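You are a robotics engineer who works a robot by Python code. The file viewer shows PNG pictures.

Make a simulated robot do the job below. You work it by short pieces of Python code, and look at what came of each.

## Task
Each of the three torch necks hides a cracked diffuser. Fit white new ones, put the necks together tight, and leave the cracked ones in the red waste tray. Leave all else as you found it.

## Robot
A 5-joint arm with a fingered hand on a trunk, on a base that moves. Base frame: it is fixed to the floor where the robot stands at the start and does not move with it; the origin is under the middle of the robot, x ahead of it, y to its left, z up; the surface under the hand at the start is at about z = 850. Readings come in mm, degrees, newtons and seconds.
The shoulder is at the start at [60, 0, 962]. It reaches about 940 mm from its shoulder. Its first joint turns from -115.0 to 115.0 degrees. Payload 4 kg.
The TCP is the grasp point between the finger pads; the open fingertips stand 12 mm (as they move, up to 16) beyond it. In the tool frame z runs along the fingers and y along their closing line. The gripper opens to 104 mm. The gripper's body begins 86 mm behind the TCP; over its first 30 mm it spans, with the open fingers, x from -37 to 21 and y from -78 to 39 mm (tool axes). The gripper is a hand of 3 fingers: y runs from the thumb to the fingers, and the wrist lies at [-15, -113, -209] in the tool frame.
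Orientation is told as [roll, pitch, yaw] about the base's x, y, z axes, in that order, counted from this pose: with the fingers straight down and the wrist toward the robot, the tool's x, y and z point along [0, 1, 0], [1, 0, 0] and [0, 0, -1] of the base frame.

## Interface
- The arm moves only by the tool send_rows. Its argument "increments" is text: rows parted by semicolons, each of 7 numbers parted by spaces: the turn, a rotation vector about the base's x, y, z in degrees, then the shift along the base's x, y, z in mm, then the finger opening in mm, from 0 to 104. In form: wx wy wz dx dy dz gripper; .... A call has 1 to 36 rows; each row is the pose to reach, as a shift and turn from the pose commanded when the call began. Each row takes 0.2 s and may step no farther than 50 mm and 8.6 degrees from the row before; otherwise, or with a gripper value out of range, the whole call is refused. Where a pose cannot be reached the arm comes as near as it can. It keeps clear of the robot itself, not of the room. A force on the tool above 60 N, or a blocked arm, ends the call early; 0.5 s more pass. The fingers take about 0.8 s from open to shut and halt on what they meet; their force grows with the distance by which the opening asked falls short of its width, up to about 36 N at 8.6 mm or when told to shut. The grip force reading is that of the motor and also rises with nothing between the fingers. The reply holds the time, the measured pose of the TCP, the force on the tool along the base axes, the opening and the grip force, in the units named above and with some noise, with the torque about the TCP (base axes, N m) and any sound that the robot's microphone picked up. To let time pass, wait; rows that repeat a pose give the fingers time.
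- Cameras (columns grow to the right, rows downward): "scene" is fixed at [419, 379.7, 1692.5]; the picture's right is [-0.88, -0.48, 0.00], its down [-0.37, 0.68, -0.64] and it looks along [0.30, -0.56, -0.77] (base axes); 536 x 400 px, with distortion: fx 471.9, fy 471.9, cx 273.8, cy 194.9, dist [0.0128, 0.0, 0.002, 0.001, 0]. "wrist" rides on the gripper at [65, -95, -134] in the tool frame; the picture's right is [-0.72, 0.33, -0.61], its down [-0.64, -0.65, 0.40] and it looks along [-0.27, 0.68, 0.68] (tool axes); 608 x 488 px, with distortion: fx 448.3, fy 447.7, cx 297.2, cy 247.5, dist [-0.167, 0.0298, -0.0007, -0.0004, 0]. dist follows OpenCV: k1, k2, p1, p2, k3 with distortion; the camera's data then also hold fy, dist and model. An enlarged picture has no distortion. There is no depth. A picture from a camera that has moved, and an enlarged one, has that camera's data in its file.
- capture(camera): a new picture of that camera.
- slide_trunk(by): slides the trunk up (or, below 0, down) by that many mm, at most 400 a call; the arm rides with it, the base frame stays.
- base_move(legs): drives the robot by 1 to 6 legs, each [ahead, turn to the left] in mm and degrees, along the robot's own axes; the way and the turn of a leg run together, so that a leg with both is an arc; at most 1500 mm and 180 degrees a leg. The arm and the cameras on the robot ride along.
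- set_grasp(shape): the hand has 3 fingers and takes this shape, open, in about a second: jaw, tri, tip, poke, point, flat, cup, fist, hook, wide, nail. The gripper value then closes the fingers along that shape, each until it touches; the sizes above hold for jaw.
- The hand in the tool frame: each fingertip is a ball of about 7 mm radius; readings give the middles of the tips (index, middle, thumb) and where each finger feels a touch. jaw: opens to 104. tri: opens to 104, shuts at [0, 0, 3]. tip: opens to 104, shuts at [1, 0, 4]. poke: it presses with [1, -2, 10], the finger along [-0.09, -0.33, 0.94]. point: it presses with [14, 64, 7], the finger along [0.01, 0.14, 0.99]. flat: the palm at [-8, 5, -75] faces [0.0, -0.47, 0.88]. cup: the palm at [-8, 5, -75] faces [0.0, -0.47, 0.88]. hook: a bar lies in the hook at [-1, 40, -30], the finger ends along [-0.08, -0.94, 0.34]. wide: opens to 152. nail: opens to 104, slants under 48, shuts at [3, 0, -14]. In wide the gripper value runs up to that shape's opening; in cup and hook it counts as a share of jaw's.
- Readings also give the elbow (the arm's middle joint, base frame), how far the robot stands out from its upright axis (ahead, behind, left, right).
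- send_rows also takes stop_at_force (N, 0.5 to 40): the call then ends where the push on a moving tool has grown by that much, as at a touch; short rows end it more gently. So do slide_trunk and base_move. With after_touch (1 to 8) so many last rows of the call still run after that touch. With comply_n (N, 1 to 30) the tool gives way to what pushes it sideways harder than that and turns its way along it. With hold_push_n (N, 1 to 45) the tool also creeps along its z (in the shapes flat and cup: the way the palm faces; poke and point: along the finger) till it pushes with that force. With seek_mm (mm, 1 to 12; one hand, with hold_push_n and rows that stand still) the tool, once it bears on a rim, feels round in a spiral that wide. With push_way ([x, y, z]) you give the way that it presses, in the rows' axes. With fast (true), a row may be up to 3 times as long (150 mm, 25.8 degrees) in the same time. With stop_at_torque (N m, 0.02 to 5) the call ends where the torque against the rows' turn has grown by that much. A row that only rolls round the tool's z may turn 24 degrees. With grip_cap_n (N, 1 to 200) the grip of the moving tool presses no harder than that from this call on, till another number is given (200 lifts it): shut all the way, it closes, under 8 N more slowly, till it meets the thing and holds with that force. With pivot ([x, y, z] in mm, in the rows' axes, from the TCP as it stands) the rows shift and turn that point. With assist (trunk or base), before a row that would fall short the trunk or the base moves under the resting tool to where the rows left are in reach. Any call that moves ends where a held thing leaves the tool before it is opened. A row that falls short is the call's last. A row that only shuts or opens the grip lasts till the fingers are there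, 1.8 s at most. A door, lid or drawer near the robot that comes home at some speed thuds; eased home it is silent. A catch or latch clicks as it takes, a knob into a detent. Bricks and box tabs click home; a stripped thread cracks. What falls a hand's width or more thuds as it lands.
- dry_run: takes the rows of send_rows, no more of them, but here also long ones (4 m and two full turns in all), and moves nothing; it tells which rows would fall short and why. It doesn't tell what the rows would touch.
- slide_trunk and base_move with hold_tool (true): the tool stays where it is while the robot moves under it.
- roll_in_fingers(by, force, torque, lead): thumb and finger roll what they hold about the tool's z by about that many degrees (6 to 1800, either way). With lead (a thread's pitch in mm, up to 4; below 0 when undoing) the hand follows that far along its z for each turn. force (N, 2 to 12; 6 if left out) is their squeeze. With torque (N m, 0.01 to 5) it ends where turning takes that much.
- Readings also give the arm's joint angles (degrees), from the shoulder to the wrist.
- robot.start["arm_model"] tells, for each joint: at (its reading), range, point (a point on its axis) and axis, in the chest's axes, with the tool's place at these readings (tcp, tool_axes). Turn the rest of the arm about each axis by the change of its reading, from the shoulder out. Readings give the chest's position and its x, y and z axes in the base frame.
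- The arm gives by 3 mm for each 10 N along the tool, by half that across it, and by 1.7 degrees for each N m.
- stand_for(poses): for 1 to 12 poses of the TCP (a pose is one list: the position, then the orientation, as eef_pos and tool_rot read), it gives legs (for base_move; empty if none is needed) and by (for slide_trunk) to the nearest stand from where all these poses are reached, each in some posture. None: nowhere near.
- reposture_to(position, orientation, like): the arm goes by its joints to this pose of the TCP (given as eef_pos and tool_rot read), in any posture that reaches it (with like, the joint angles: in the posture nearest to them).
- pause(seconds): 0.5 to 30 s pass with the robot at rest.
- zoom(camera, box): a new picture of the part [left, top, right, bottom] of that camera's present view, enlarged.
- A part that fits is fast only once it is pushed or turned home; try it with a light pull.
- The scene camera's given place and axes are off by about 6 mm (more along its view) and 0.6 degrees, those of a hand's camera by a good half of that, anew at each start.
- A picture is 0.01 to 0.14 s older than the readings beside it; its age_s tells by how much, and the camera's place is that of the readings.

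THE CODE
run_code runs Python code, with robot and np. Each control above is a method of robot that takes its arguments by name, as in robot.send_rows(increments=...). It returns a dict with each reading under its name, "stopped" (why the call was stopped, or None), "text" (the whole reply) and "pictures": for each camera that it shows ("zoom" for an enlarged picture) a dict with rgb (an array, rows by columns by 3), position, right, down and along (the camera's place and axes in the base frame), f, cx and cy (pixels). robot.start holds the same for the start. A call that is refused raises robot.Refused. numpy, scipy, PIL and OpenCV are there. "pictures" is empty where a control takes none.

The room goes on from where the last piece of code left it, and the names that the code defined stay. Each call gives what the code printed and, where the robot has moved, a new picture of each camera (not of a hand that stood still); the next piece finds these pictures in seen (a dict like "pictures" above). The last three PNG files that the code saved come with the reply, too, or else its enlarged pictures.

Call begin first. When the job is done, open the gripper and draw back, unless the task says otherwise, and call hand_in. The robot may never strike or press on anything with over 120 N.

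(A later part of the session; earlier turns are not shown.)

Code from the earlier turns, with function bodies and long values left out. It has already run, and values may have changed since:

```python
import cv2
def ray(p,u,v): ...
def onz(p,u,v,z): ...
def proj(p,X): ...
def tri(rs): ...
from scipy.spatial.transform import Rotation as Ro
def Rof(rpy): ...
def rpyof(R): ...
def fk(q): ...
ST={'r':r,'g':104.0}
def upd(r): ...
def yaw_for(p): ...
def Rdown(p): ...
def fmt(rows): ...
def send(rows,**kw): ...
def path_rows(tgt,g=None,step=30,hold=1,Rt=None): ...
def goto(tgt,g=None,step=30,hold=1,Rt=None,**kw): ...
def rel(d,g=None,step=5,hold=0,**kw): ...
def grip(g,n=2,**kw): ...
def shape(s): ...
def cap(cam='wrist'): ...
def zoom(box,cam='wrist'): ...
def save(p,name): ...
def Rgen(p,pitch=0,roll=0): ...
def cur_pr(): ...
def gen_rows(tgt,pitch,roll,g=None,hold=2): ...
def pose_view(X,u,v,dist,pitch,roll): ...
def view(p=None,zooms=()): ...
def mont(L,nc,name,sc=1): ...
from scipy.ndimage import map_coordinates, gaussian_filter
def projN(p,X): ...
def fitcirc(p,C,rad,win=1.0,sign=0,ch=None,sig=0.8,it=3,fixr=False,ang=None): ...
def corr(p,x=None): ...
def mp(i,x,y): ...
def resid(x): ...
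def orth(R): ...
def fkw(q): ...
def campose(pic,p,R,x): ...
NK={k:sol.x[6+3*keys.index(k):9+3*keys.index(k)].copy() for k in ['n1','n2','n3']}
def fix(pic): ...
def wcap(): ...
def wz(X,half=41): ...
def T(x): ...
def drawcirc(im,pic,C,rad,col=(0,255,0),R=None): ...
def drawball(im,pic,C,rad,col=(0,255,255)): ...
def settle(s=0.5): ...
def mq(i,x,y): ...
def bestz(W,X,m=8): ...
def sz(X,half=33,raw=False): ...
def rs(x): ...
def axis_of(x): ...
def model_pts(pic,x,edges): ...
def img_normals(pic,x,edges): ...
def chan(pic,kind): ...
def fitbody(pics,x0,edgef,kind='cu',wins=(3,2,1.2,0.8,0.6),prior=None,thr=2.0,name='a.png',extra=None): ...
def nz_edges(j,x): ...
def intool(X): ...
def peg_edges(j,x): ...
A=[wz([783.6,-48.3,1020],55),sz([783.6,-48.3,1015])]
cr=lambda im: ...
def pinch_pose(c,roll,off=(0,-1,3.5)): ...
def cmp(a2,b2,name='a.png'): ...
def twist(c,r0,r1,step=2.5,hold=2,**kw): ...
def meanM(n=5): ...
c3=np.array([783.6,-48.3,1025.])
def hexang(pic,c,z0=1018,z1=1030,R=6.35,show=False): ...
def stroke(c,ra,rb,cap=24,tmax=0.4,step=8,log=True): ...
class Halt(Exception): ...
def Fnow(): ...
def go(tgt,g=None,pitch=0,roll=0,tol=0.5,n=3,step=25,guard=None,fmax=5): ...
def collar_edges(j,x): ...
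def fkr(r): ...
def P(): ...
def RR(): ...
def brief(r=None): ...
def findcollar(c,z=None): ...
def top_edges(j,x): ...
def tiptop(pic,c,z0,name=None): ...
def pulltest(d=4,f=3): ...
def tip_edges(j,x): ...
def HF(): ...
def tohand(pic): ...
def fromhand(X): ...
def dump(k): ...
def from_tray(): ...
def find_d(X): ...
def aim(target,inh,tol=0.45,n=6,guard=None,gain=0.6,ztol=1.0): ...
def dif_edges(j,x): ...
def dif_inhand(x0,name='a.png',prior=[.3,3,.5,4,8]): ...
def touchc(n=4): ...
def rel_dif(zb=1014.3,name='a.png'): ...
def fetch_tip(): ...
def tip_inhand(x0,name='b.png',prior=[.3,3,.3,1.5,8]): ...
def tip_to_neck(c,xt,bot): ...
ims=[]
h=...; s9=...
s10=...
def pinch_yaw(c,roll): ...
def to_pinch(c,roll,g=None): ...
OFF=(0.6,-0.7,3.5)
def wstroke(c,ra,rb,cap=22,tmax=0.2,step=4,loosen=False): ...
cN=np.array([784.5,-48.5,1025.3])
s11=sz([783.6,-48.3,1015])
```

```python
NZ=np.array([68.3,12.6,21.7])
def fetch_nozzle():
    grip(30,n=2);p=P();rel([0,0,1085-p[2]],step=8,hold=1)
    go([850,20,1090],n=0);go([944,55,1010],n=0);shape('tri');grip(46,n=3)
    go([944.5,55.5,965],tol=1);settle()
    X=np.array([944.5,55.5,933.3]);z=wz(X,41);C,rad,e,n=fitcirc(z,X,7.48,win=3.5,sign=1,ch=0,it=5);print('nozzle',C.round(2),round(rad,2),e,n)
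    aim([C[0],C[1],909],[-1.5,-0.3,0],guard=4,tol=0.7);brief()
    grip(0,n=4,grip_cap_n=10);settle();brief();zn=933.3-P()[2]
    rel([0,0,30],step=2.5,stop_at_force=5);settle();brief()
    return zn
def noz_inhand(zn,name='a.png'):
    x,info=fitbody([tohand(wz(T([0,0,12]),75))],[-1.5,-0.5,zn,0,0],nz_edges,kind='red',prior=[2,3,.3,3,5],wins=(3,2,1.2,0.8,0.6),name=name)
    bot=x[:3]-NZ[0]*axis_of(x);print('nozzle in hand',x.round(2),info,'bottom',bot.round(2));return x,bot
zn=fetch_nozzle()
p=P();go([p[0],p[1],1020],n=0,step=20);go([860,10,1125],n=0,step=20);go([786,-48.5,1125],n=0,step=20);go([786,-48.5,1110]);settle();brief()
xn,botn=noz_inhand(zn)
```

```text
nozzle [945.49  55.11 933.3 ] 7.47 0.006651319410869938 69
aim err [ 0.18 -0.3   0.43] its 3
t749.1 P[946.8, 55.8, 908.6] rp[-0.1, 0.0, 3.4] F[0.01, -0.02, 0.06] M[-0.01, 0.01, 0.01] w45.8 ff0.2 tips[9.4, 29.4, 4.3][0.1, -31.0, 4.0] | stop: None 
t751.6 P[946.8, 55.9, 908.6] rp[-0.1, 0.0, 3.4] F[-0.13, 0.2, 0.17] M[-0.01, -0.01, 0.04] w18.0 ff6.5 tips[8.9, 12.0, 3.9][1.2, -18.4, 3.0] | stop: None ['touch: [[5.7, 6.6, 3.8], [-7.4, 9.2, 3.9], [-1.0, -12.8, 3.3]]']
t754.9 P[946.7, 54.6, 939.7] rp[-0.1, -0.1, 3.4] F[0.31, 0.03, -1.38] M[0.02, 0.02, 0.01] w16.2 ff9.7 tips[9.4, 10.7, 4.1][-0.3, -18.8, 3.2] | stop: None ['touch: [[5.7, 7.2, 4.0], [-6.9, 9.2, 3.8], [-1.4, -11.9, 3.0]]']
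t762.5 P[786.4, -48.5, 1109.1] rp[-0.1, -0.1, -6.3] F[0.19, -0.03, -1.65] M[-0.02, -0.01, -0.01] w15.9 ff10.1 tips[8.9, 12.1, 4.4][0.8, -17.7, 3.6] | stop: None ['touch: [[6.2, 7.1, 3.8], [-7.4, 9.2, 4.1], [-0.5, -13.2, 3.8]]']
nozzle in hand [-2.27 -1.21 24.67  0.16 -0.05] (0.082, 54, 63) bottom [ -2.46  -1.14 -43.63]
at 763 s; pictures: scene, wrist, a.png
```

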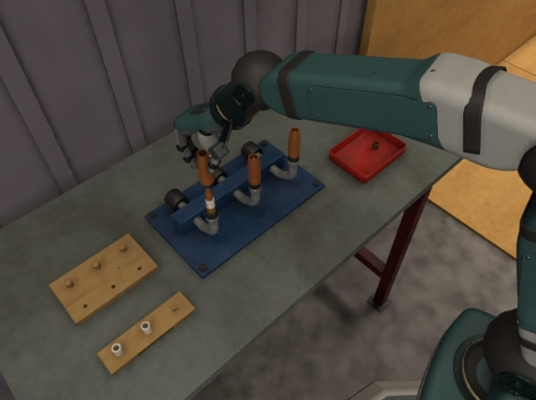

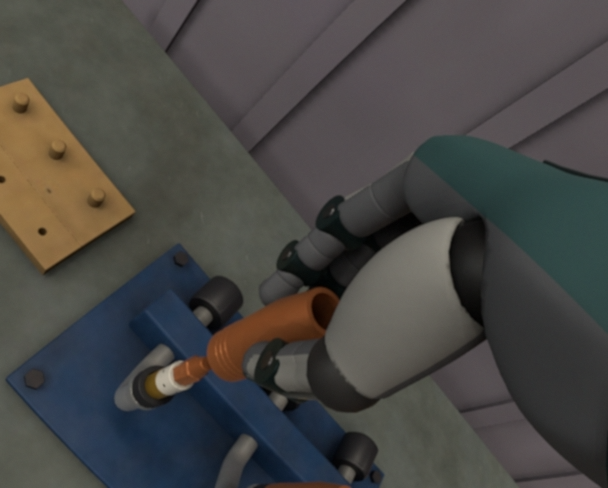

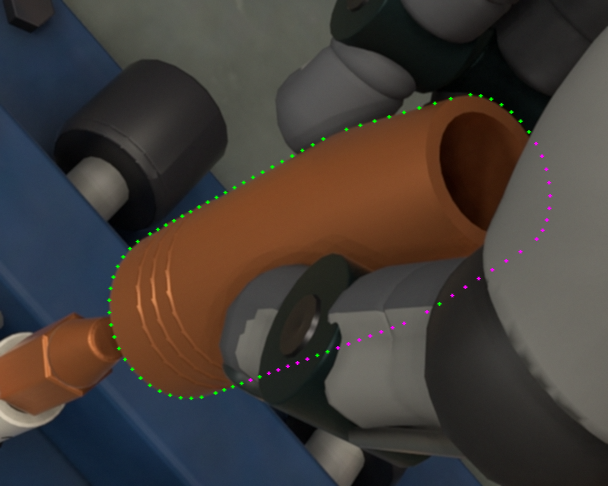

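```python
cc=np.array([784.5,-48.5])
aim([*cc,1048],botn);brief()
rel([0,0,-28],step=2.5,stop_at_force=4);brief()
if not ST['r']['stopped']:
    aim([*cc,1020],botn,n=3);print(findcollar(cc))
    rel([0,0,-40],step=1.5,stop_at_force=4);brief();settle();brief()
print('bottom',fromhand(botn).round(1))
mont([wz([*cc,1010],70),sz([*cc,1015])],2,'a.png')
```

```text
aim err [-0.24 -0.33 -0.84] its 2
t764.6 P[787.3, -47.4, 1092.5] rp[0.1, 0.0, -6.5] F[-0.02, 0.27, -0.83] M[0.0, 0.0, 0.03] w15.9 ff10.0 tips[8.9, 12.1, 4.4][0.8, -17.7, 3.6] | stop: None ['touch: [[5.8, 7.3, 3.9], [-7.3, 9.4, 4.1], [-0.7, -13.3, 2.6]]']
t767.5 P[786.5, -48.3, 1064.7] rp[0.1, 0.0, -6.6] F[-0.4, -0.6, 0.0] M[-0.03, -0.02, -0.01] w15.9 ff9.9 tips[8.9, 12.1, 4.4][0.8, -17.7, 3.6] | stop: None ['touch: [[6.1, 7.7, 4.1], [-6.1, 8.9, 4.2], [-1.6, -12.4, 3.1]]']
aim err [ 0.08 -0.36 -0.28] its 1
(array([784.5979367 , -48.45641298]), (0.084, 84, 88))
t773.8 P[786.5, -47.3, 1034.5] rp[0.1, 0.0, -6.5] F[-0.5, -0.2, -1.3] M[-0.01, -0.02, -0.01] w16.0 ff9.6 tips[8.9, 12.1, 4.4][0.8, -17.7, 3.6] | stop: stopped in row 23: the force on the tool changed by as much as was ask ['touch: [[6.2, 6.9, 3.8], [-6.8, 8.7, 5.0], [-1.0, -12.7, 3.7]]']
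t774.3 P[786.5, -47.3, 1034.5] rp[0.1, 0.0, -6.5] F[-0.36, -0.41, -0.32] M[0.05, -0.04, -0.04] w16.0 ff9.8 tips[8.9, 12.1, 4.4][0.8, -17.7, 3.6] | stop: None ['touch: [[6.2, 7.2, 4.6], [-6.4, 9.4, 4.1], [-0.8, -12.8, 2.9]]']
bottom [783.9 -48.1 990.9]
at 774 s; pictures: scene, wrist, a.png
```

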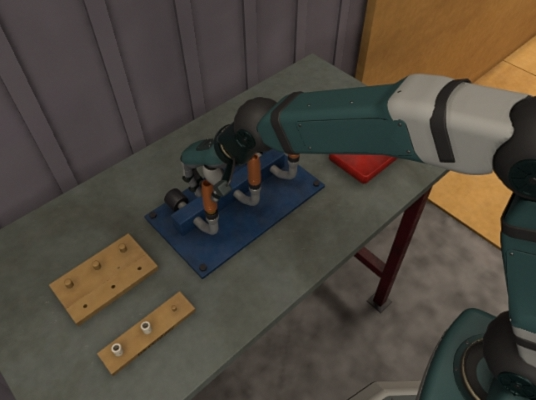

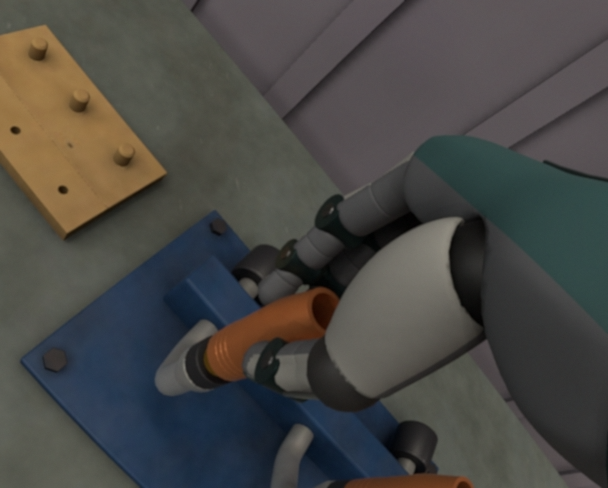

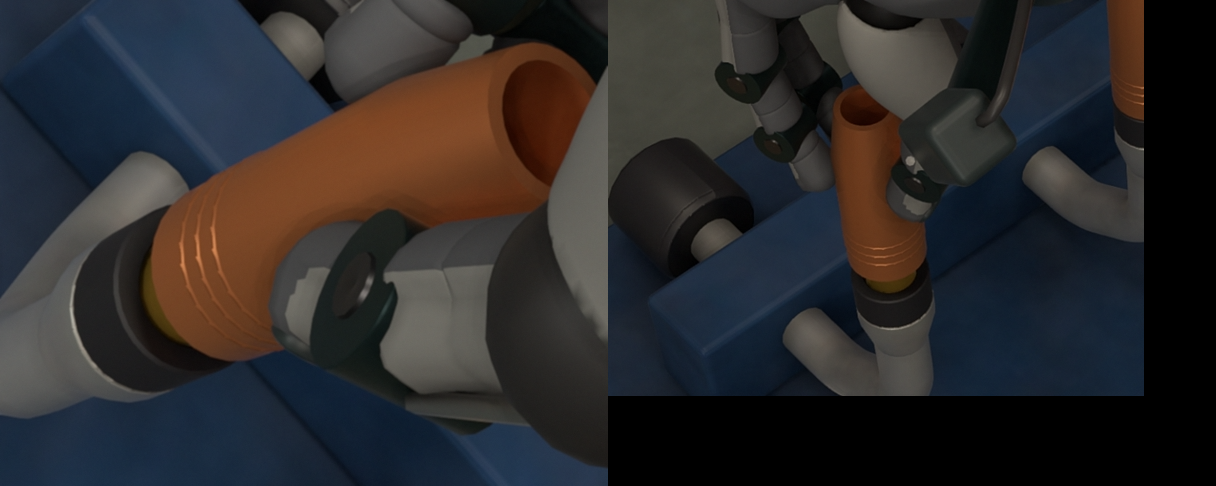

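```python
grip(0,n=3,grip_cap_n=22);brief()
r=rel([0,0,-22],step=1,stop_at_force=24);brief();settle();brief();print('bottom',fromhand(botn).round(1))
mont([wz([*cc,1000],70),sz([*cc,1015])],2,'a.png')
```

```text
t775.1 P[786.5, -47.2, 1034.7] rp[0.1, -0.0, -6.5] F[-0.99, 0.23, -0.95] M[0.02, -0.02, 0.02] w13.0 ff21.8 tips[9.0, 11.0, 3.4][0.6, -17.0, 3.0] | stop: None ['touch: [[7.4, 7.4, 4.5], [-8.5, 9.5, 3.9], [-0.2, -13.1, 3.8]]']
t779.7 P[786.7, -46.4, 1022.5] rp[0.2, -0.4, -6.6] F[-3.1, 3.2, 16.9] M[0.03, 0.07, 0.01] w12.9 ff21.7 tips[8.7, 10.2, 4.3][1.6, -17.7, 2.7] | stop: None ['touch: [[6.8, 5.8, 3.7], [-8.5, 7.3, 2.6], [0.5, -14.6, 3.0]]', 'heard: snap']
t780.2 P[786.7, -46.4, 1022.5] rp[0.2, -0.4, -6.6] F[-3.35, 3.27, 16.99] M[0.06, 0.05, -0.02] w12.9 ff21.6 tips[8.7, 10.2, 4.3][1.6, -17.7, 2.7] | stop: None ['touch: [[7.0, 5.9, 4.6], [-7.8, 8.5, 3.1], [0.7, -13.4, 2.5]]']
bottom [784.4 -47.2 978.8]
at 780 s; pictures: scene, wrist, a.png
```

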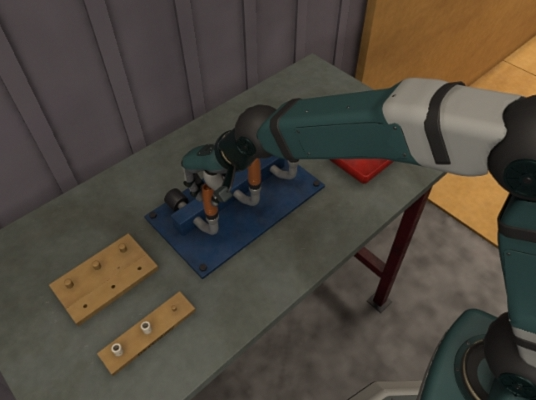

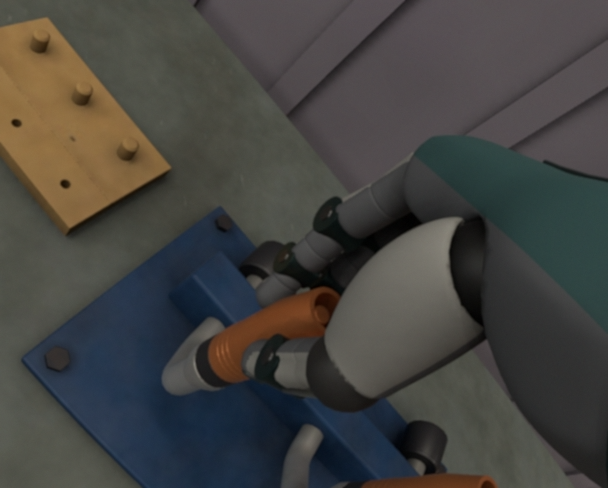

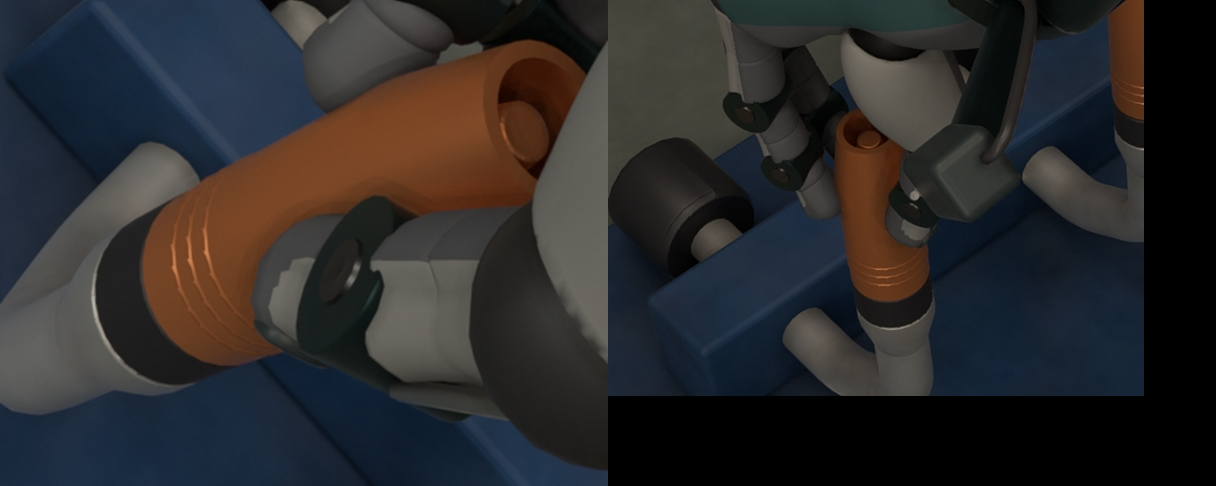

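```python
def unload():
    for i in range(5):
        fz=Fnow()[2]
        if fz<2.5: break
        rel([0,0,min(fz*0.4,6)],step=1.5,hold=2)
    brief()
unload()
grip(0,n=2,grip_cap_n=8);grip(30,n=2);grip(46,n=2);settle();brief()
rel([0,0,70],step=6,hold=1,stop_at_force=6);settle();brief()
def nozcheck(k,name='a.png'):
    c=NK[k];s=sz(c-[0,0,35]);x,info=fitbody([s],[*c,0,0],nz_edges,kind='red',prior=[.3,.3,5,2,2],name=None);cc,_=findcollar(c,s)
    x,info=fitbody([s],[*c,0,0],nz_edges,kind='red',prior=[.01,.01,5,2,2],name=None)
    print(k,x.round(2),info);return s
mont([nozcheck(k) for k in ['n3','n2','n1']],3,'a.png')
```

```text
t783.5 P[786.1, -47.2, 1025.5] rp[0.1, -0.0, -6.6] F[-1.57, 2.83, 0.59] M[0.02, 0.0, -0.05] w12.9 ff21.8 tips[10.0, 9.4, 5.1][2.6, -17.8, 2.7] | stop: None ['touch: [[6.9, 5.8, 4.2], [-7.0, 7.8, 3.5], [0.1, -13.1, 3.5]]']
t787.9 P[786.4, -46.7, 1025.4] rp[0.2, -0.0, -6.6] F[-0.02, -0.1, -0.38] M[0.0, 0.0, 0.01] w43.4 ff0.0 tips[8.8, 29.7, 4.7][-0.3, -30.5, 3.0] | stop: None 
t791.8 P[786.7, -46.7, 1093.8] rp[0.1, 0.1, -6.5] F[-0.22, -0.09, 0.11] M[0.02, -0.03, -0.01] w43.4 ff0.1 tips[8.8, 29.7, 4.7][-0.3, -30.5, 3.0] | stop: None 
n3 [ 7.83010e+02 -4.83000e+01  1.04872e+03  1.80000e-01 -8.00000e-01] (0.047, 88, 92)
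n2 [ 7.47720e+02 -1.52050e+02  1.04862e+03  8.00000e-02 -2.50000e-01] (0.044, 83, 92)
n1 [ 7.12460e+02 -2.56370e+02  1.04716e+03 -2.50000e-01  6.10000e-01] (0.044, 85, 92)
at 792 s; pictures: scene, wrist, a.png
```

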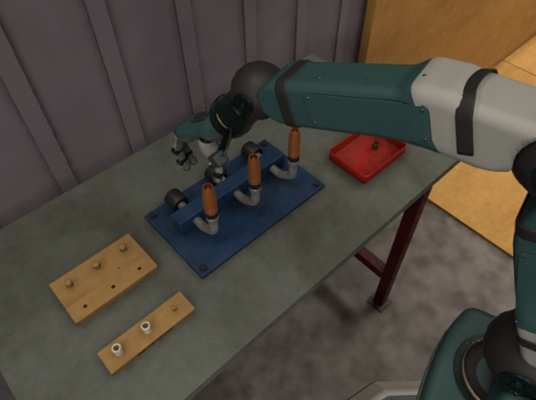

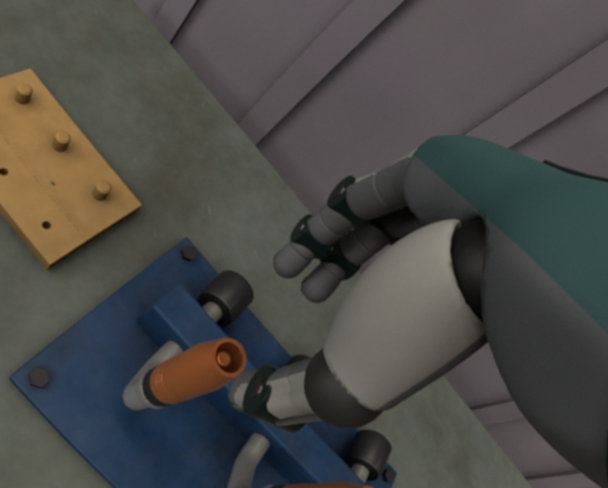

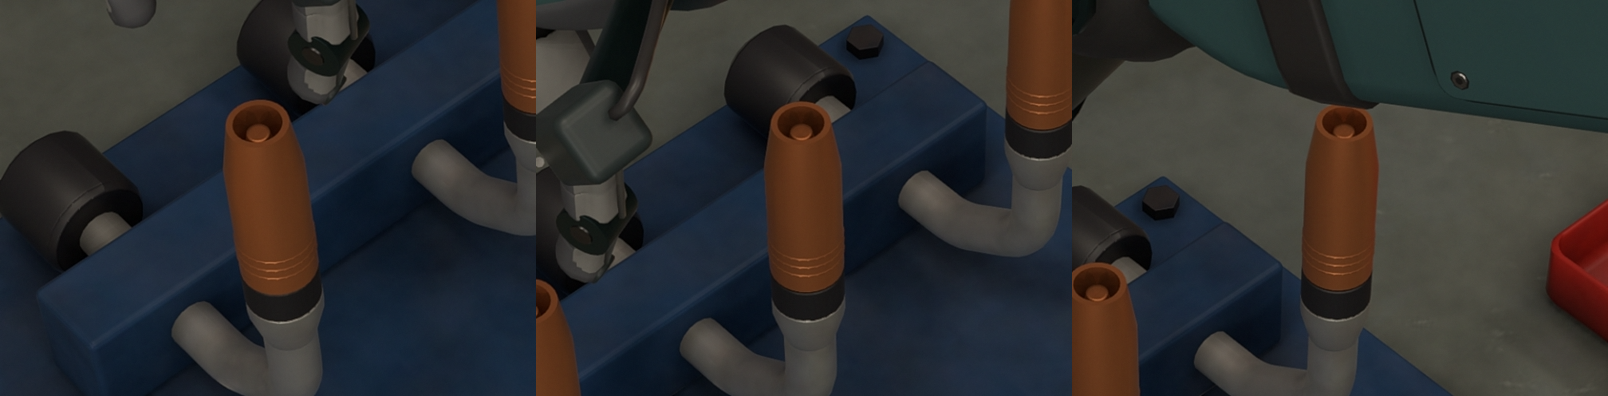

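```python
REF={k:sz(NK[k]-[0,0,35]) for k in ['n1','n2','n3']}
def pull_nozzle(k):
    c=NK[k].copy();p=P()
    go([p[0],p[1],1095],n=0);go([c[0]+2,c[1],1095],n=0,step=20);go([c[0]+2,c[1],1075],tol=1);settle()
    z=wz(c,41);C,rad,e,n=fitcirc(z,c,7.48,win=2.5,sign=1,ch=0,it=4);cc,info=findcollar(C);print('nozzle',C.round(2),round(rad,2),e,n,'collar',cc.round(2),info)
    cc=(cc+C[:2])/2
    aim([*cc,1023],[-2.0,-0.7,0],guard=4,tol=0.7);brief()
    grip(0,n=5,grip_cap_n=20);settle();brief()
    r=rel([0,0,21],step=1.5,stop_at_force=24);brief()
    grip(0,n=2,grip_cap_n=10);settle();brief()
    mont([wz(T([0,0,20]),80),sz(T([0,0,20]))],2,'a.png')
    return cc
cc2=pull_nozzle('n2')
```

```text
nozzle [ 748.68 -152.28 1047.89] 7.54 0.006000447687587673 81 collar [ 748.29 -152.28] (0.074, 51, 67)
aim err [-0.15  0.63 -0.45] its 2
t800.1 P[750.7, -152.9, 1023.5] rp[-0.2, -0.2, -17.7] F[0.19, -0.08, -0.09] M[0.03, 0.03, 0.01] w43.6 ff0.0 tips[8.8, 29.7, 4.7][-0.3, -30.5, 3.0] | stop: None 
t803.0 P[751.1, -153.0, 1023.7] rp[-0.1, -0.3, -17.8] F[-0.8, -0.76, -0.04] M[0.02, 0.0, 0.02] w11.9 ff19.8 tips[9.5, 10.3, 3.8][0.0, -21.2, 3.5] | stop: None ['touch: [[8.1, 6.3, 4.4], [-7.1, 6.1, 4.0], [-0.3, -16.3, 2.9]]']
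t806.2 P[751.2, -153.0, 1043.6] rp[-0.2, -0.1, -17.7] F[-0.1, 0.3, -1.2] M[-0.06, 0.01, 0.0] w12.0 ff20.1 tips[10.0, 9.9, 3.6][0.1, -20.1, 2.6] | stop: None ['touch: [[7.9, 6.0, 3.8], [-7.1, 5.5, 4.5], [1.5, -15.9, 2.7]]', 'heard: pop']
t807.6 P[751.2, -153.0, 1043.7] rp[-0.2, -0.1, -17.7] F[-0.26, 0.14, -1.04] M[0.04, -0.01, 0.01] w13.0 ff9.8 tips[8.7, 10.8, 3.7][1.3, -20.6, 3.5] | stop: None ['touch: [[9.0, 6.5, 4.1], [-6.0, 6.2, 3.7], [1.9, -16.3, 3.3]]']
at 808 s; pictures: scene, wrist, a.png
```

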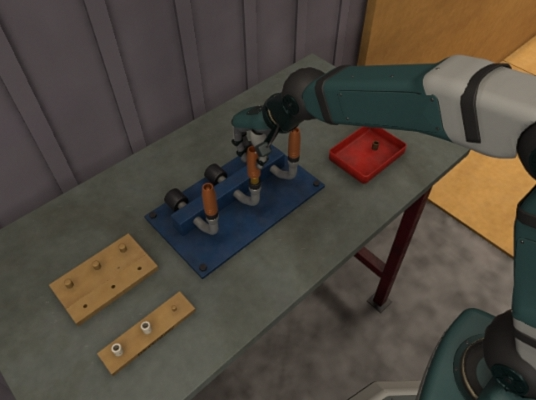

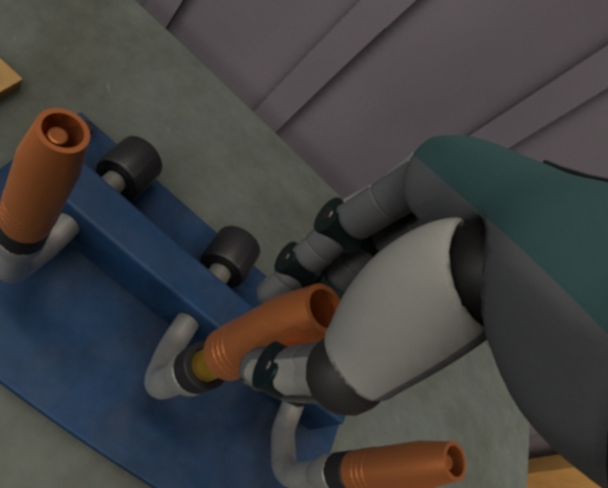

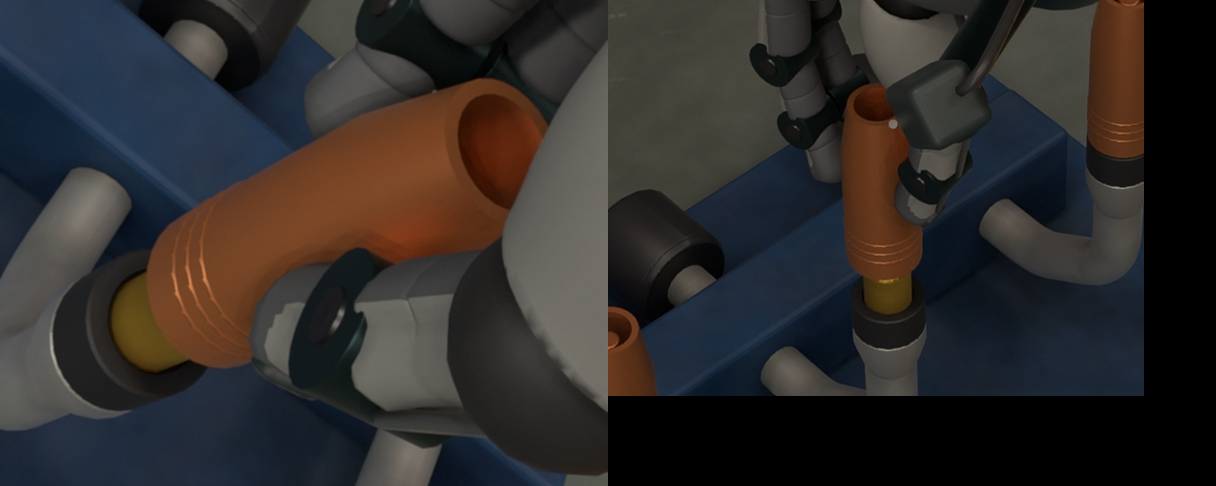

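```python
def park_nozzle(zn):
    r=rel([0,0,66],step=3.5,stop_at_force=7);brief()
    if r['stopped']: raise Halt('lift')
    rel([0,0,18],step=9,hold=1)
    go([860,-20,1128],n=0,step=20);go([946,55.5,1060],n=0,step=20);go([946.5,55.5,950],step=15,tol=1);settle();brief()
    x,b=noz_inhand(zn,name='b.png')
    aim([944.9,55.4,885],b,tol=0.6);brief()
    r=rel([0,0,-26],step=2,stop_at_force=4);settle();brief();print('bottom',fromhand(b).round(1))
    if fromhand(b)[2]>868: raise Halt('not down')
    grip(28,n=2);grip(44,n=2);rel([0,0,60],step=10,hold=1);settle();brief()
    save(wcap(),'a.png')
park_nozzle(1047.6-1023.7)
```

```text
t811.8 P[750.2, -152.7, 1110.2] rp[-0.2, -0.1, -17.7] F[0.6, 0.2, -1.4] M[-0.01, 0.0, 0.0] w13.1 ff9.6 tips[8.7, 10.8, 3.7][-1.0, -20.9, 4.1] | stop: None ['touch: [[7.2, 6.1, 3.8], [-6.7, 6.4, 3.7], [0.9, -14.9, 3.0]]']
t818.9 P[946.7, 55.5, 950.0] rp[-0.0, 0.0, 3.2] F[0.23, 0.23, -1.12] M[0.02, 0.02, -0.03] w12.4 ff10.1 tips[8.7, 10.8, 3.7][0.2, -20.3, 3.3] | stop: None ['touch: [[8.0, 7.0, 3.5], [-6.1, 5.3, 3.9], [2.2, -16.5, 3.6]]']
nozzle in hand [-0.62  0.12 23.84  1.86 -0.2 ] (0.045, 55, 65) bottom [ -2.84   0.36 -44.43]
aim err [ 0.18 -0.3   0.38] its 2
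t820.8 P[947.6, 55.5, 929.0] rp[-0.0, 0.0, 3.2] F[0.25, -0.05, -0.76] M[0.0, -0.02, -0.01] w12.4 ff10.1 tips[8.7, 10.8, 3.7][0.2, -20.3, 3.3] | stop: None ['touch: [[7.5, 7.2, 4.5], [-5.8, 6.4, 4.0], [1.9, -15.6, 3.0]]']
t824.6 P[948.9, 54.2, 907.4] rp[-0.0, -0.0, 3.1] F[-0.09, -0.03, 0.81] M[-0.03, -0.03, 0.03] w12.4 ff10.3 tips[8.7, 10.8, 3.7][0.2, -20.3, 3.3] | stop: None ['touch: [[7.4, 6.6, 4.4], [-5.9, 6.2, 4.3], [1.0, -16.3, 2.9]]']
bottom [946.1  54.4 863. ]
t829.2 P[947.7, 54.3, 966.2] rp[-0.0, 0.0, 3.1] F[0.02, -0.11, 0.01] M[0.0, 0.0, -0.02] w42.7 ff0.1 tips[8.8, 28.6, 3.8][0.2, -30.6, 2.5] | stop: None
at 829 s; pictures: scene, wrist, b.png, a.png
```

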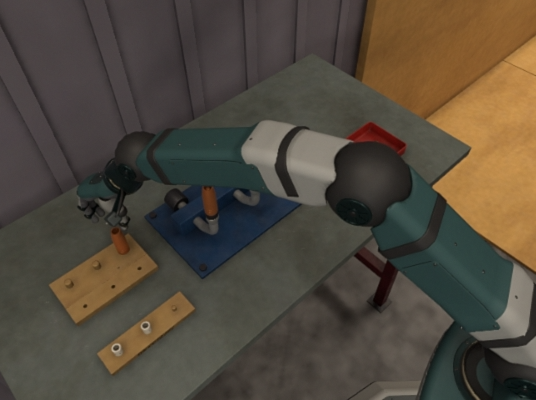

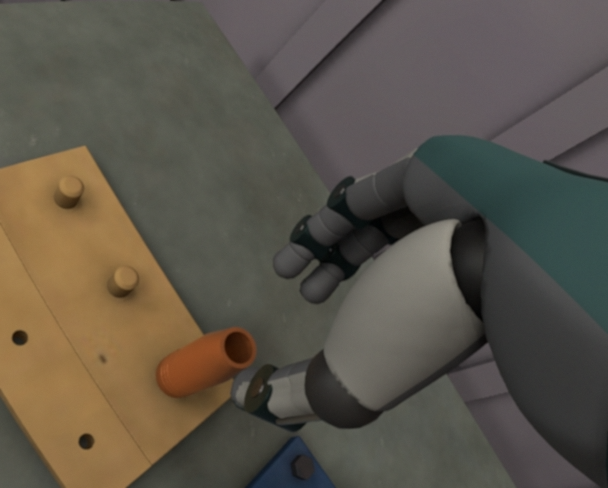

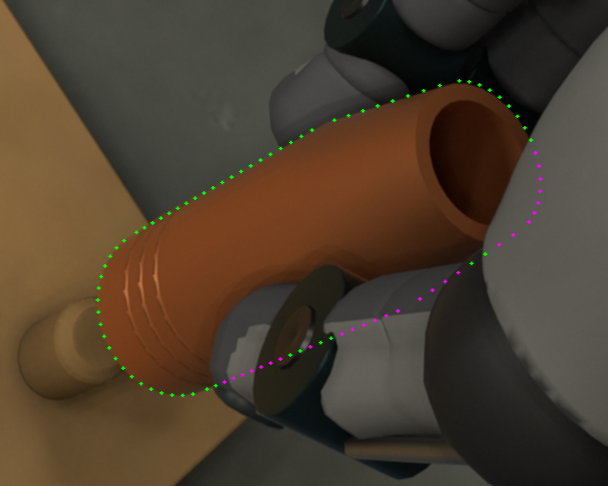

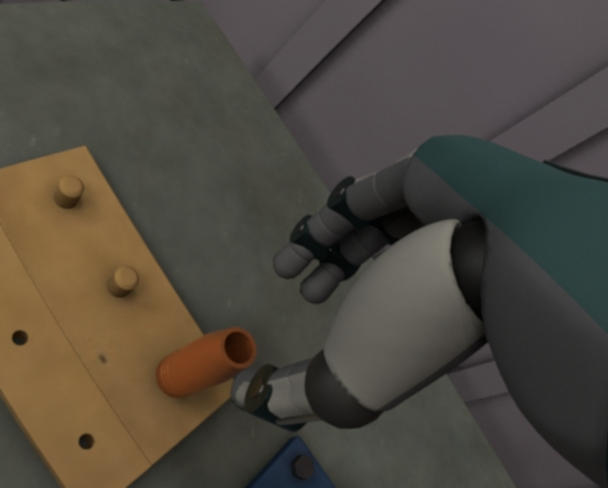

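```python
def to_hex(c):
    go([930,40,1100],n=0);shape('tip');grip(30,n=3)
    go([c[0]+1,c[1],1100],n=0);go([c[0]+1,c[1],1068],tol=1);settle();brief()
    cc,info=findcollar(c);s=sz([*c,1015]);cs,info2=findcollar(c,s);w=wz([*c,1022],50)
    print('collar wrist',cc.round(2),info,'scene',cs.round(2),info2)
    print('hex scene',hexang(s,cs),'wrist',hexang(w,cc),'top',tiptop(s,cs,1044.3),'pinch yaw',pinch_yaw([*cc,1025],0))
    mont([w,s],2,'a.png');return cc,cs,s
cc2,cs2,sA=to_hex(cc2)
```

```text
t840.2 P[749.7, -152.2, 1067.6] rp[0.1, 0.1, -18.1] F[0.29, -0.12, -0.41] M[0.03, -0.02, 0.01] w28.8 ff0.1 tips[-0.2, 21.7, 4.0][0.3, -22.6, 2.5] | stop: None 
collar wrist [ 747.75 -152.03] (0.081, 85, 88) scene [ 748.01 -152.15] (0.068, 67, 83)
hex scene (np.float64(21.0), np.float64(-1.1102230246251565e-16)) wrist (np.float64(4.0), np.float64(0.5999999999999998)) top (np.float64(1045.06), (0.089, 23, 30)) pinch yaw -17.977164329754483
at 840 s; pictures: scene, wrist, a.png
```

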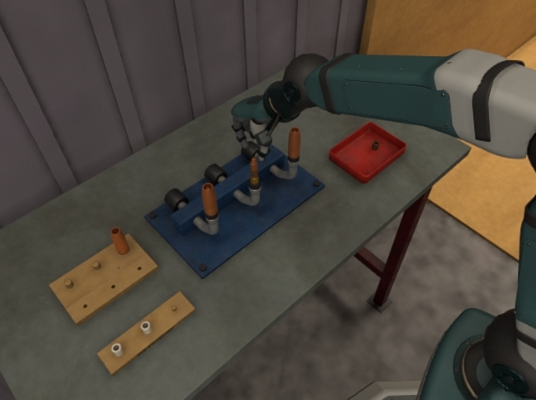

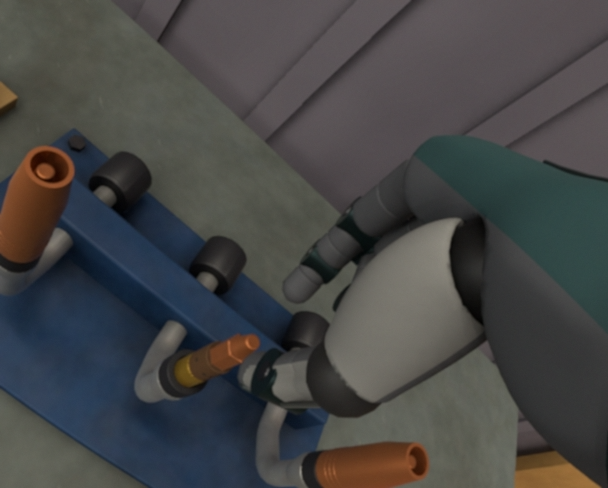

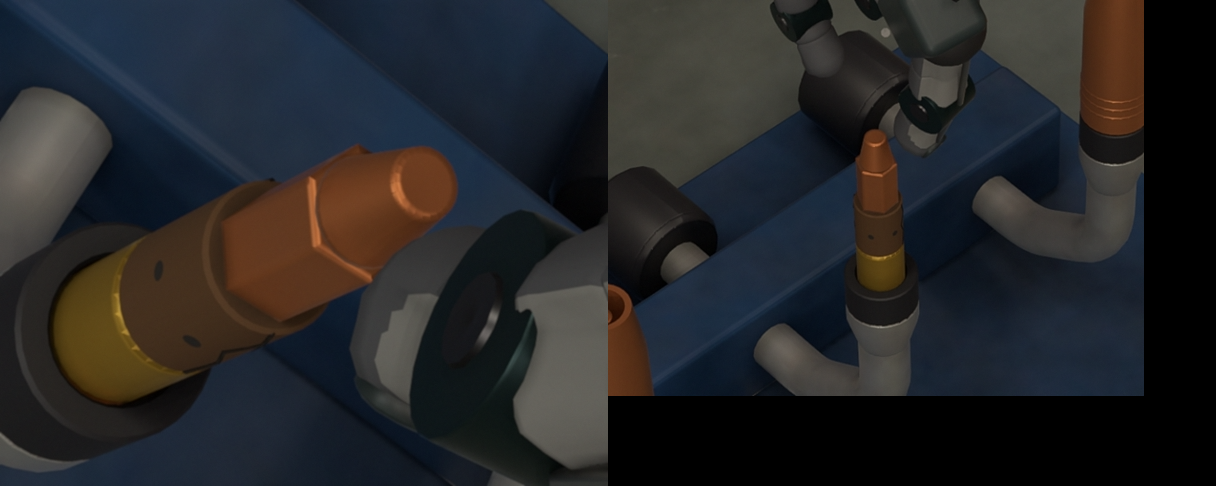

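```python
w=wz([*cc2,1022],50)
cs=np.array([onz(w,*uv,1032.0) for uv in [(362,146),(311,178),(314,246),(370,281)]])
dd=cs[:,:2]-cc2;print(np.degrees(np.arctan2(dd[:,1],dd[:,0])).round(1),np.linalg.norm(dd,axis=1).round(2))
e=np.diff(cs[:,:2],axis=0);print('edge dirs',np.degrees(np.arctan2(e[:,1],e[:,0])).round(1),np.linalg.norm(e,axis=1).round(2))
def hexang(pic,c,zt=1032.0,R=6.75,draw=None):
    g=gaussian_filter(np.array(pic['rgb'],float)[...,0],0.7);zs=np.linspace(zt-13,zt-1.5,12)
    d=pic['position'][:2]-np.array(c[:2]);az=np.arctan2(d[1],d[0]);lat=np.array([-np.sin(az),np.cos(az),0]);best=[]
    for dl in np.arange(-0.3,0.31,0.1):
      for ph in np.arange(0,60,1.):
        sc=0
        for k in range(6):
            t=np.radians(ph+60*k)
            if np.cos(t-az)<-0.4: continue
            X=np.stack([c[0]+R*np.cos(t)+0*zs,c[1]+R*np.sin(t)+0*zs,zs],1)+lat*dl
            u1=projN(pic,X+lat*0.25);u2=projN(pic,X-lat*0.25)
            e=abs(np.median(map_coordinates(g,[u1[:,1],u1[:,0]],order=1)-map_coordinates(g,[u2[:,1],u2[:,0]],order=1)))
            sc+=np.sqrt(e)*(2.5 if np.cos(t-az)>0.6 else 0.6)
        best.append((sc,ph,dl))
    _,ph,dl=max(best)
    if draw is not None:
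        t=np.radians(ph+60*np.arange(7));uv=projN(pic,np.stack([c[0]+R*np.cos(t),c[1]+R*np.sin(t),0*t+zt],1)+lat*dl)
        cv2.polylines(draw,[(uv*16).round().astype(np.int32)],False,(0,255,0),1,cv2.LINE_AA,4)
    return float(ph)
i1=w['rgb'].copy();i2=sA['rgb'].copy()
print(hexang(w,cc2,draw=i1),hexang(sA,cs2,draw=i2),'neck3 orig',hexang(A[0],c3),hexang(A[1],c3),'now',hexang(s11,c3))
mont([i1,cr(i2)],2,'a.png')
```

```text
[  11.    75.8  136.6 -161.9] [6.66 6.4  6.65 6.72]
edge dirs [ 135.2 -165.7 -103.1] [7.   6.61 6.84]
18.0 18.0 neck3 orig 13.0 18.0 now 32.0
at 840 s; pictures: a.png
```

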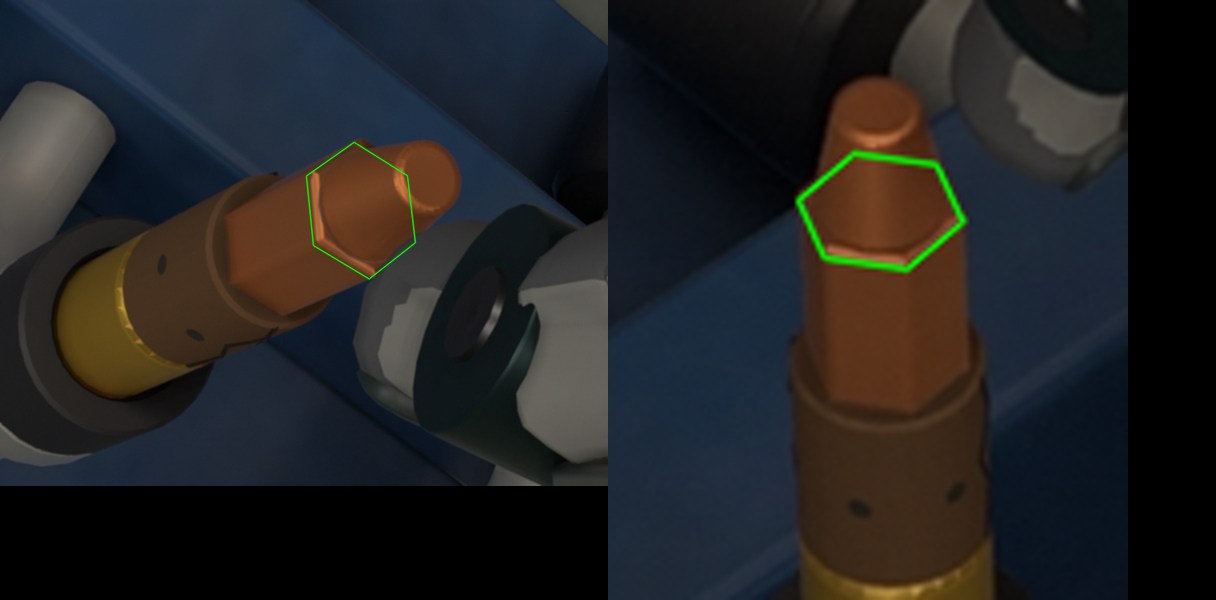

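```python
cc2=np.array([748.1,-152.15]);cN=np.array([*cc2,1025.3])
grip(24,n=2);go([*(cc2+[0.5,-0.7]),1029],guard=4,tol=1)
wstroke(cN,0,-40,cap=22,tmax=0.3,loosen=True)
sB=sz([*cc2,1015]);print(hexang(sB,cs2),hexang(wz([*cc2,1022],50),cc2));cmp(sA,sB)
```

```text
roll 0 Mz -0.01 F [ 0.8 -0.4  0. ] tips [1.1, 8.7, 3.7] [-0.2, -11.0, 2.2] []
 roll -4 Mz -0.045 F [-1.7 -1.5  0.2] tips [1.1, 8.7, 3.7] [0.5, -10.7, 2.3] []
 roll -8 Mz -0.032 F [-1.3 -3.5  0.1] tips [1.1, 8.7, 3.7] [0.5, -10.7, 2.3] []
 roll -12 Mz -0.05 F [-0.6 -3.2  1.6] tips [1.1, 8.7, 3.7] [1.6, -11.1, 1.7] []
 roll -16 Mz -0.072 F [-0.4 -3.2  0.1] tips [1.1, 8.7, 3.7] [1.6, -11.1, 1.7] []
 roll -20 Mz -0.12 F [-1.6 -2.1  2.8] tips [1.1, 8.7, 3.7] [1.5, -11.1, 2.6] []
 roll -24 Mz -0.167 F [ 0.6 -2.   2.6] tips [2.4, 9.1, 3.9] [0.9, -11.9, 2.9] []
 roll -28 Mz -0.16 F [ 0.3 -3.8  2.4] tips [2.4, 9.1, 3.9] [0.9, -11.9, 2.9] []
 roll -32 Mz -0.167 F [ 1.7 -3.1  0.9] tips [2.4, 9.1, 3.9] [0.9, -11.9, 2.9] []
 roll -36 Mz -0.148 F [ 2.  -3.3  1.3] tips [2.4, 9.1, 3.9] [0.0, -11.1, 1.9] []
 roll -40 Mz -0.13 F [ 1.4 -2.1  2.2] tips [2.4, 9.1, 3.9] [-0.5, -12.1, 2.3] []
end peak 0.167
33.0 51.0
at 888 s; pictures: scene, wrist, a.png
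```

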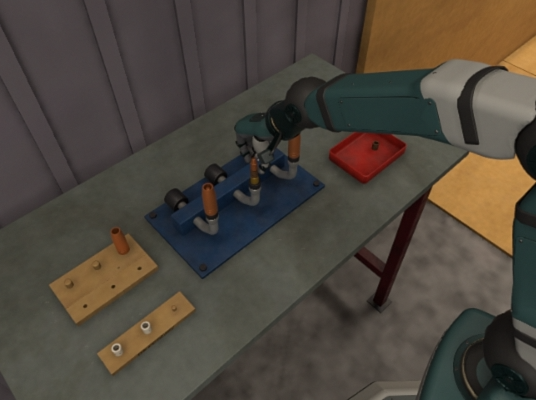

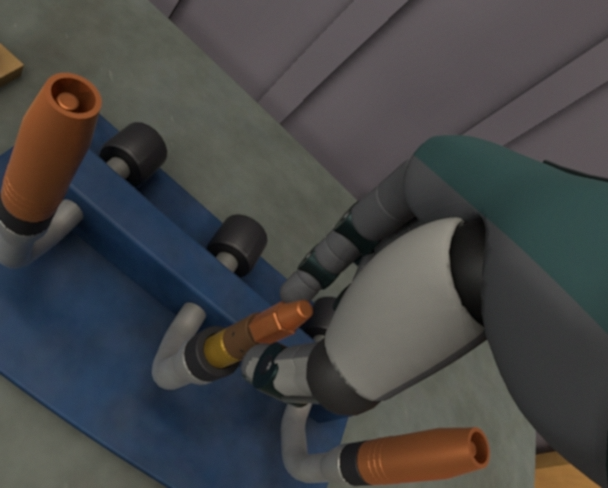

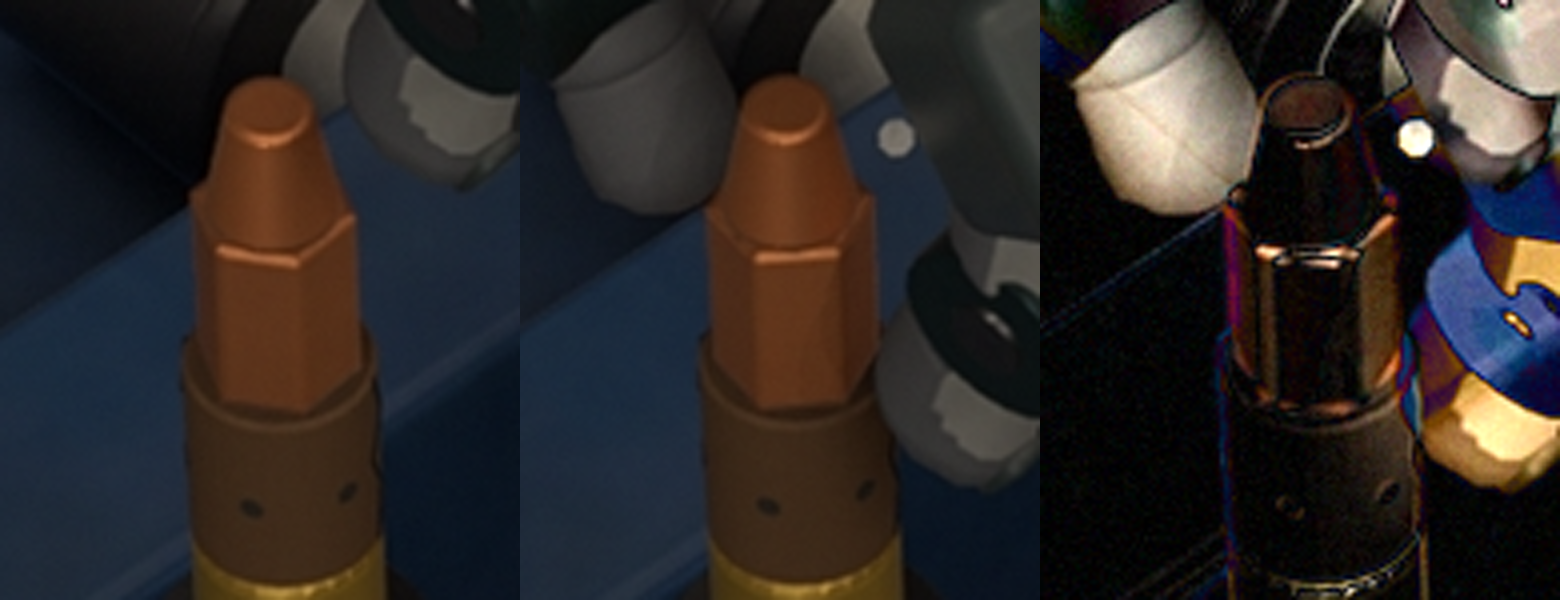

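```python
wstroke(cN,33,-7,cap=20,tmax=0.3,loosen=True)
sC=sz([*cc2,1015]);print(hexang(sC,cs2));cmp(sB,sC)
```

```text
roll 33 Mz -0.055 F [-0.1  1.  -0. ] tips [1.6, 8.3, 3.6] [0.4, -13.6, 3.7] []
 roll 29 Mz -0.088 F [-0.5 -1.7 -0.2] tips [0.5, 7.8, 3.7] [0.4, -13.6, 3.7] []
 roll 25 Mz -0.08 F [ 0.2 -4.7 -0.5] tips [0.5, 7.8, 3.7] [0.4, -13.6, 3.7] []
 roll 21 Mz -0.112 F [ 0.1 -5.  -1.1] tips [0.5, 7.8, 3.7] [0.4, -13.6, 3.7] []
 roll 17 Mz -0.1 F [ 0.6 -5.8 -0.6] tips [0.5, 7.8, 3.7] [0.4, -13.6, 3.7] []
 roll 13 Mz -0.07 F [-0.7 -8.5 -0.7] tips [0.5, 7.8, 3.7] [-1.5, -10.8, 2.0] []
force peak 0.112
34.0
at 922 s; pictures: scene, wrist, a.png
```

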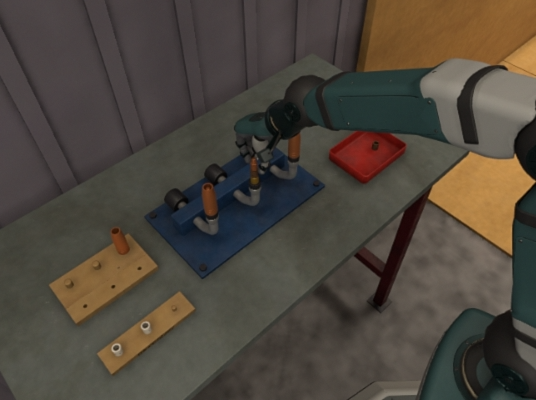

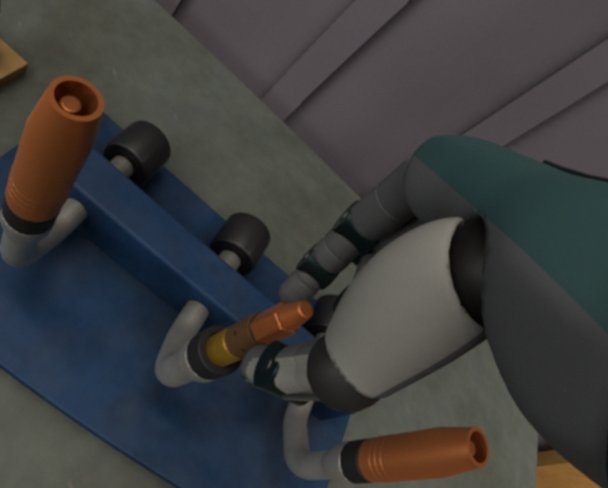

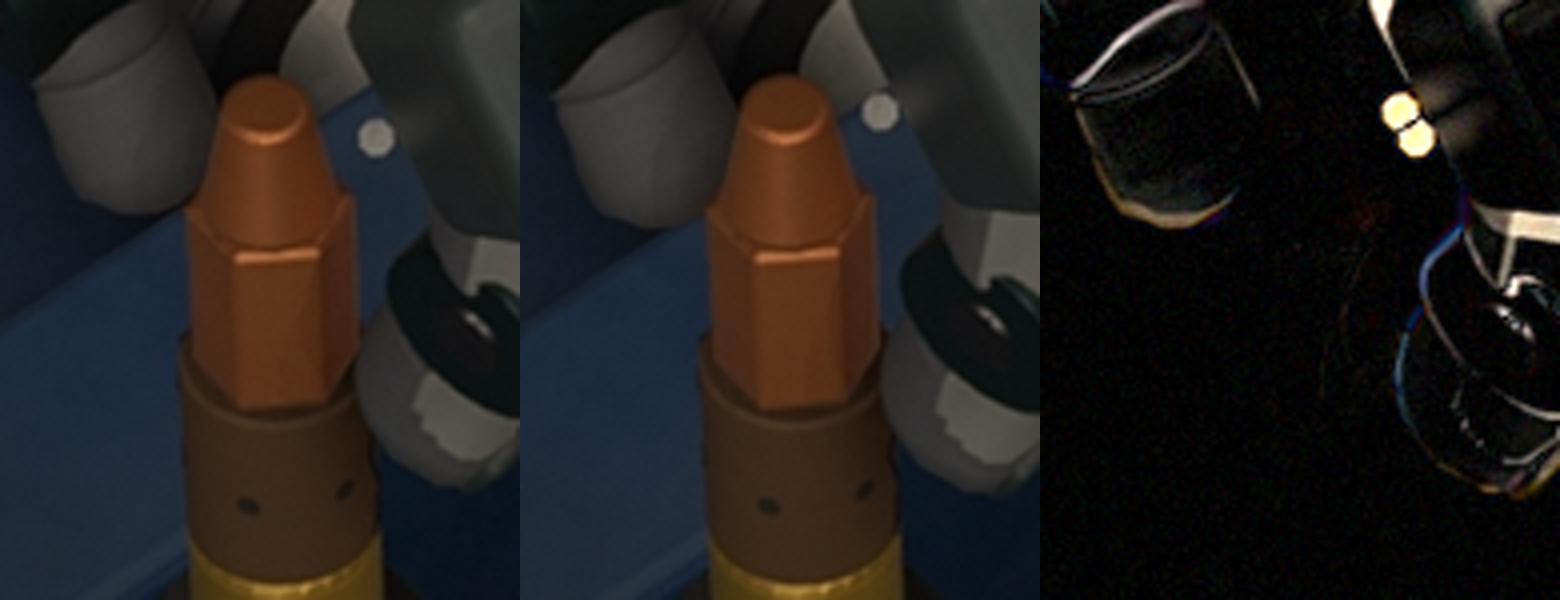

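```python
go([*(cc2+[0.5,-0.7]),1029],tol=0.7);grip(20,n=2,grip_cap_n=24)
for i in range(3):
    r=upd(robot.roll_in_fingers(by=-70,force=12));brief()
    settle();sD=sz([*cc2,1015]);print(hexang(sD,cs2),tiptop(sD,cs2,1045))
    if not r['stopped']: break
cmp(sC,sD)
```

```text
t935.9 P[748.3, -152.7, 1028.9] rp[-0.0, 0.1, -18.2] F[1.04, -1.76, 0.36] M[0.0, -0.03, 0.01] w14.8 ff0.0 tips[0.5, 14.5, 5.4][-0.2, -15.7, 3.3] | stop: None ['fingers rolled: -78.0', 'strokes: 4']
35.0 (np.float64(1044.98), (0.038, 30, 30))
at 936 s; pictures: scene, wrist, a.png
```

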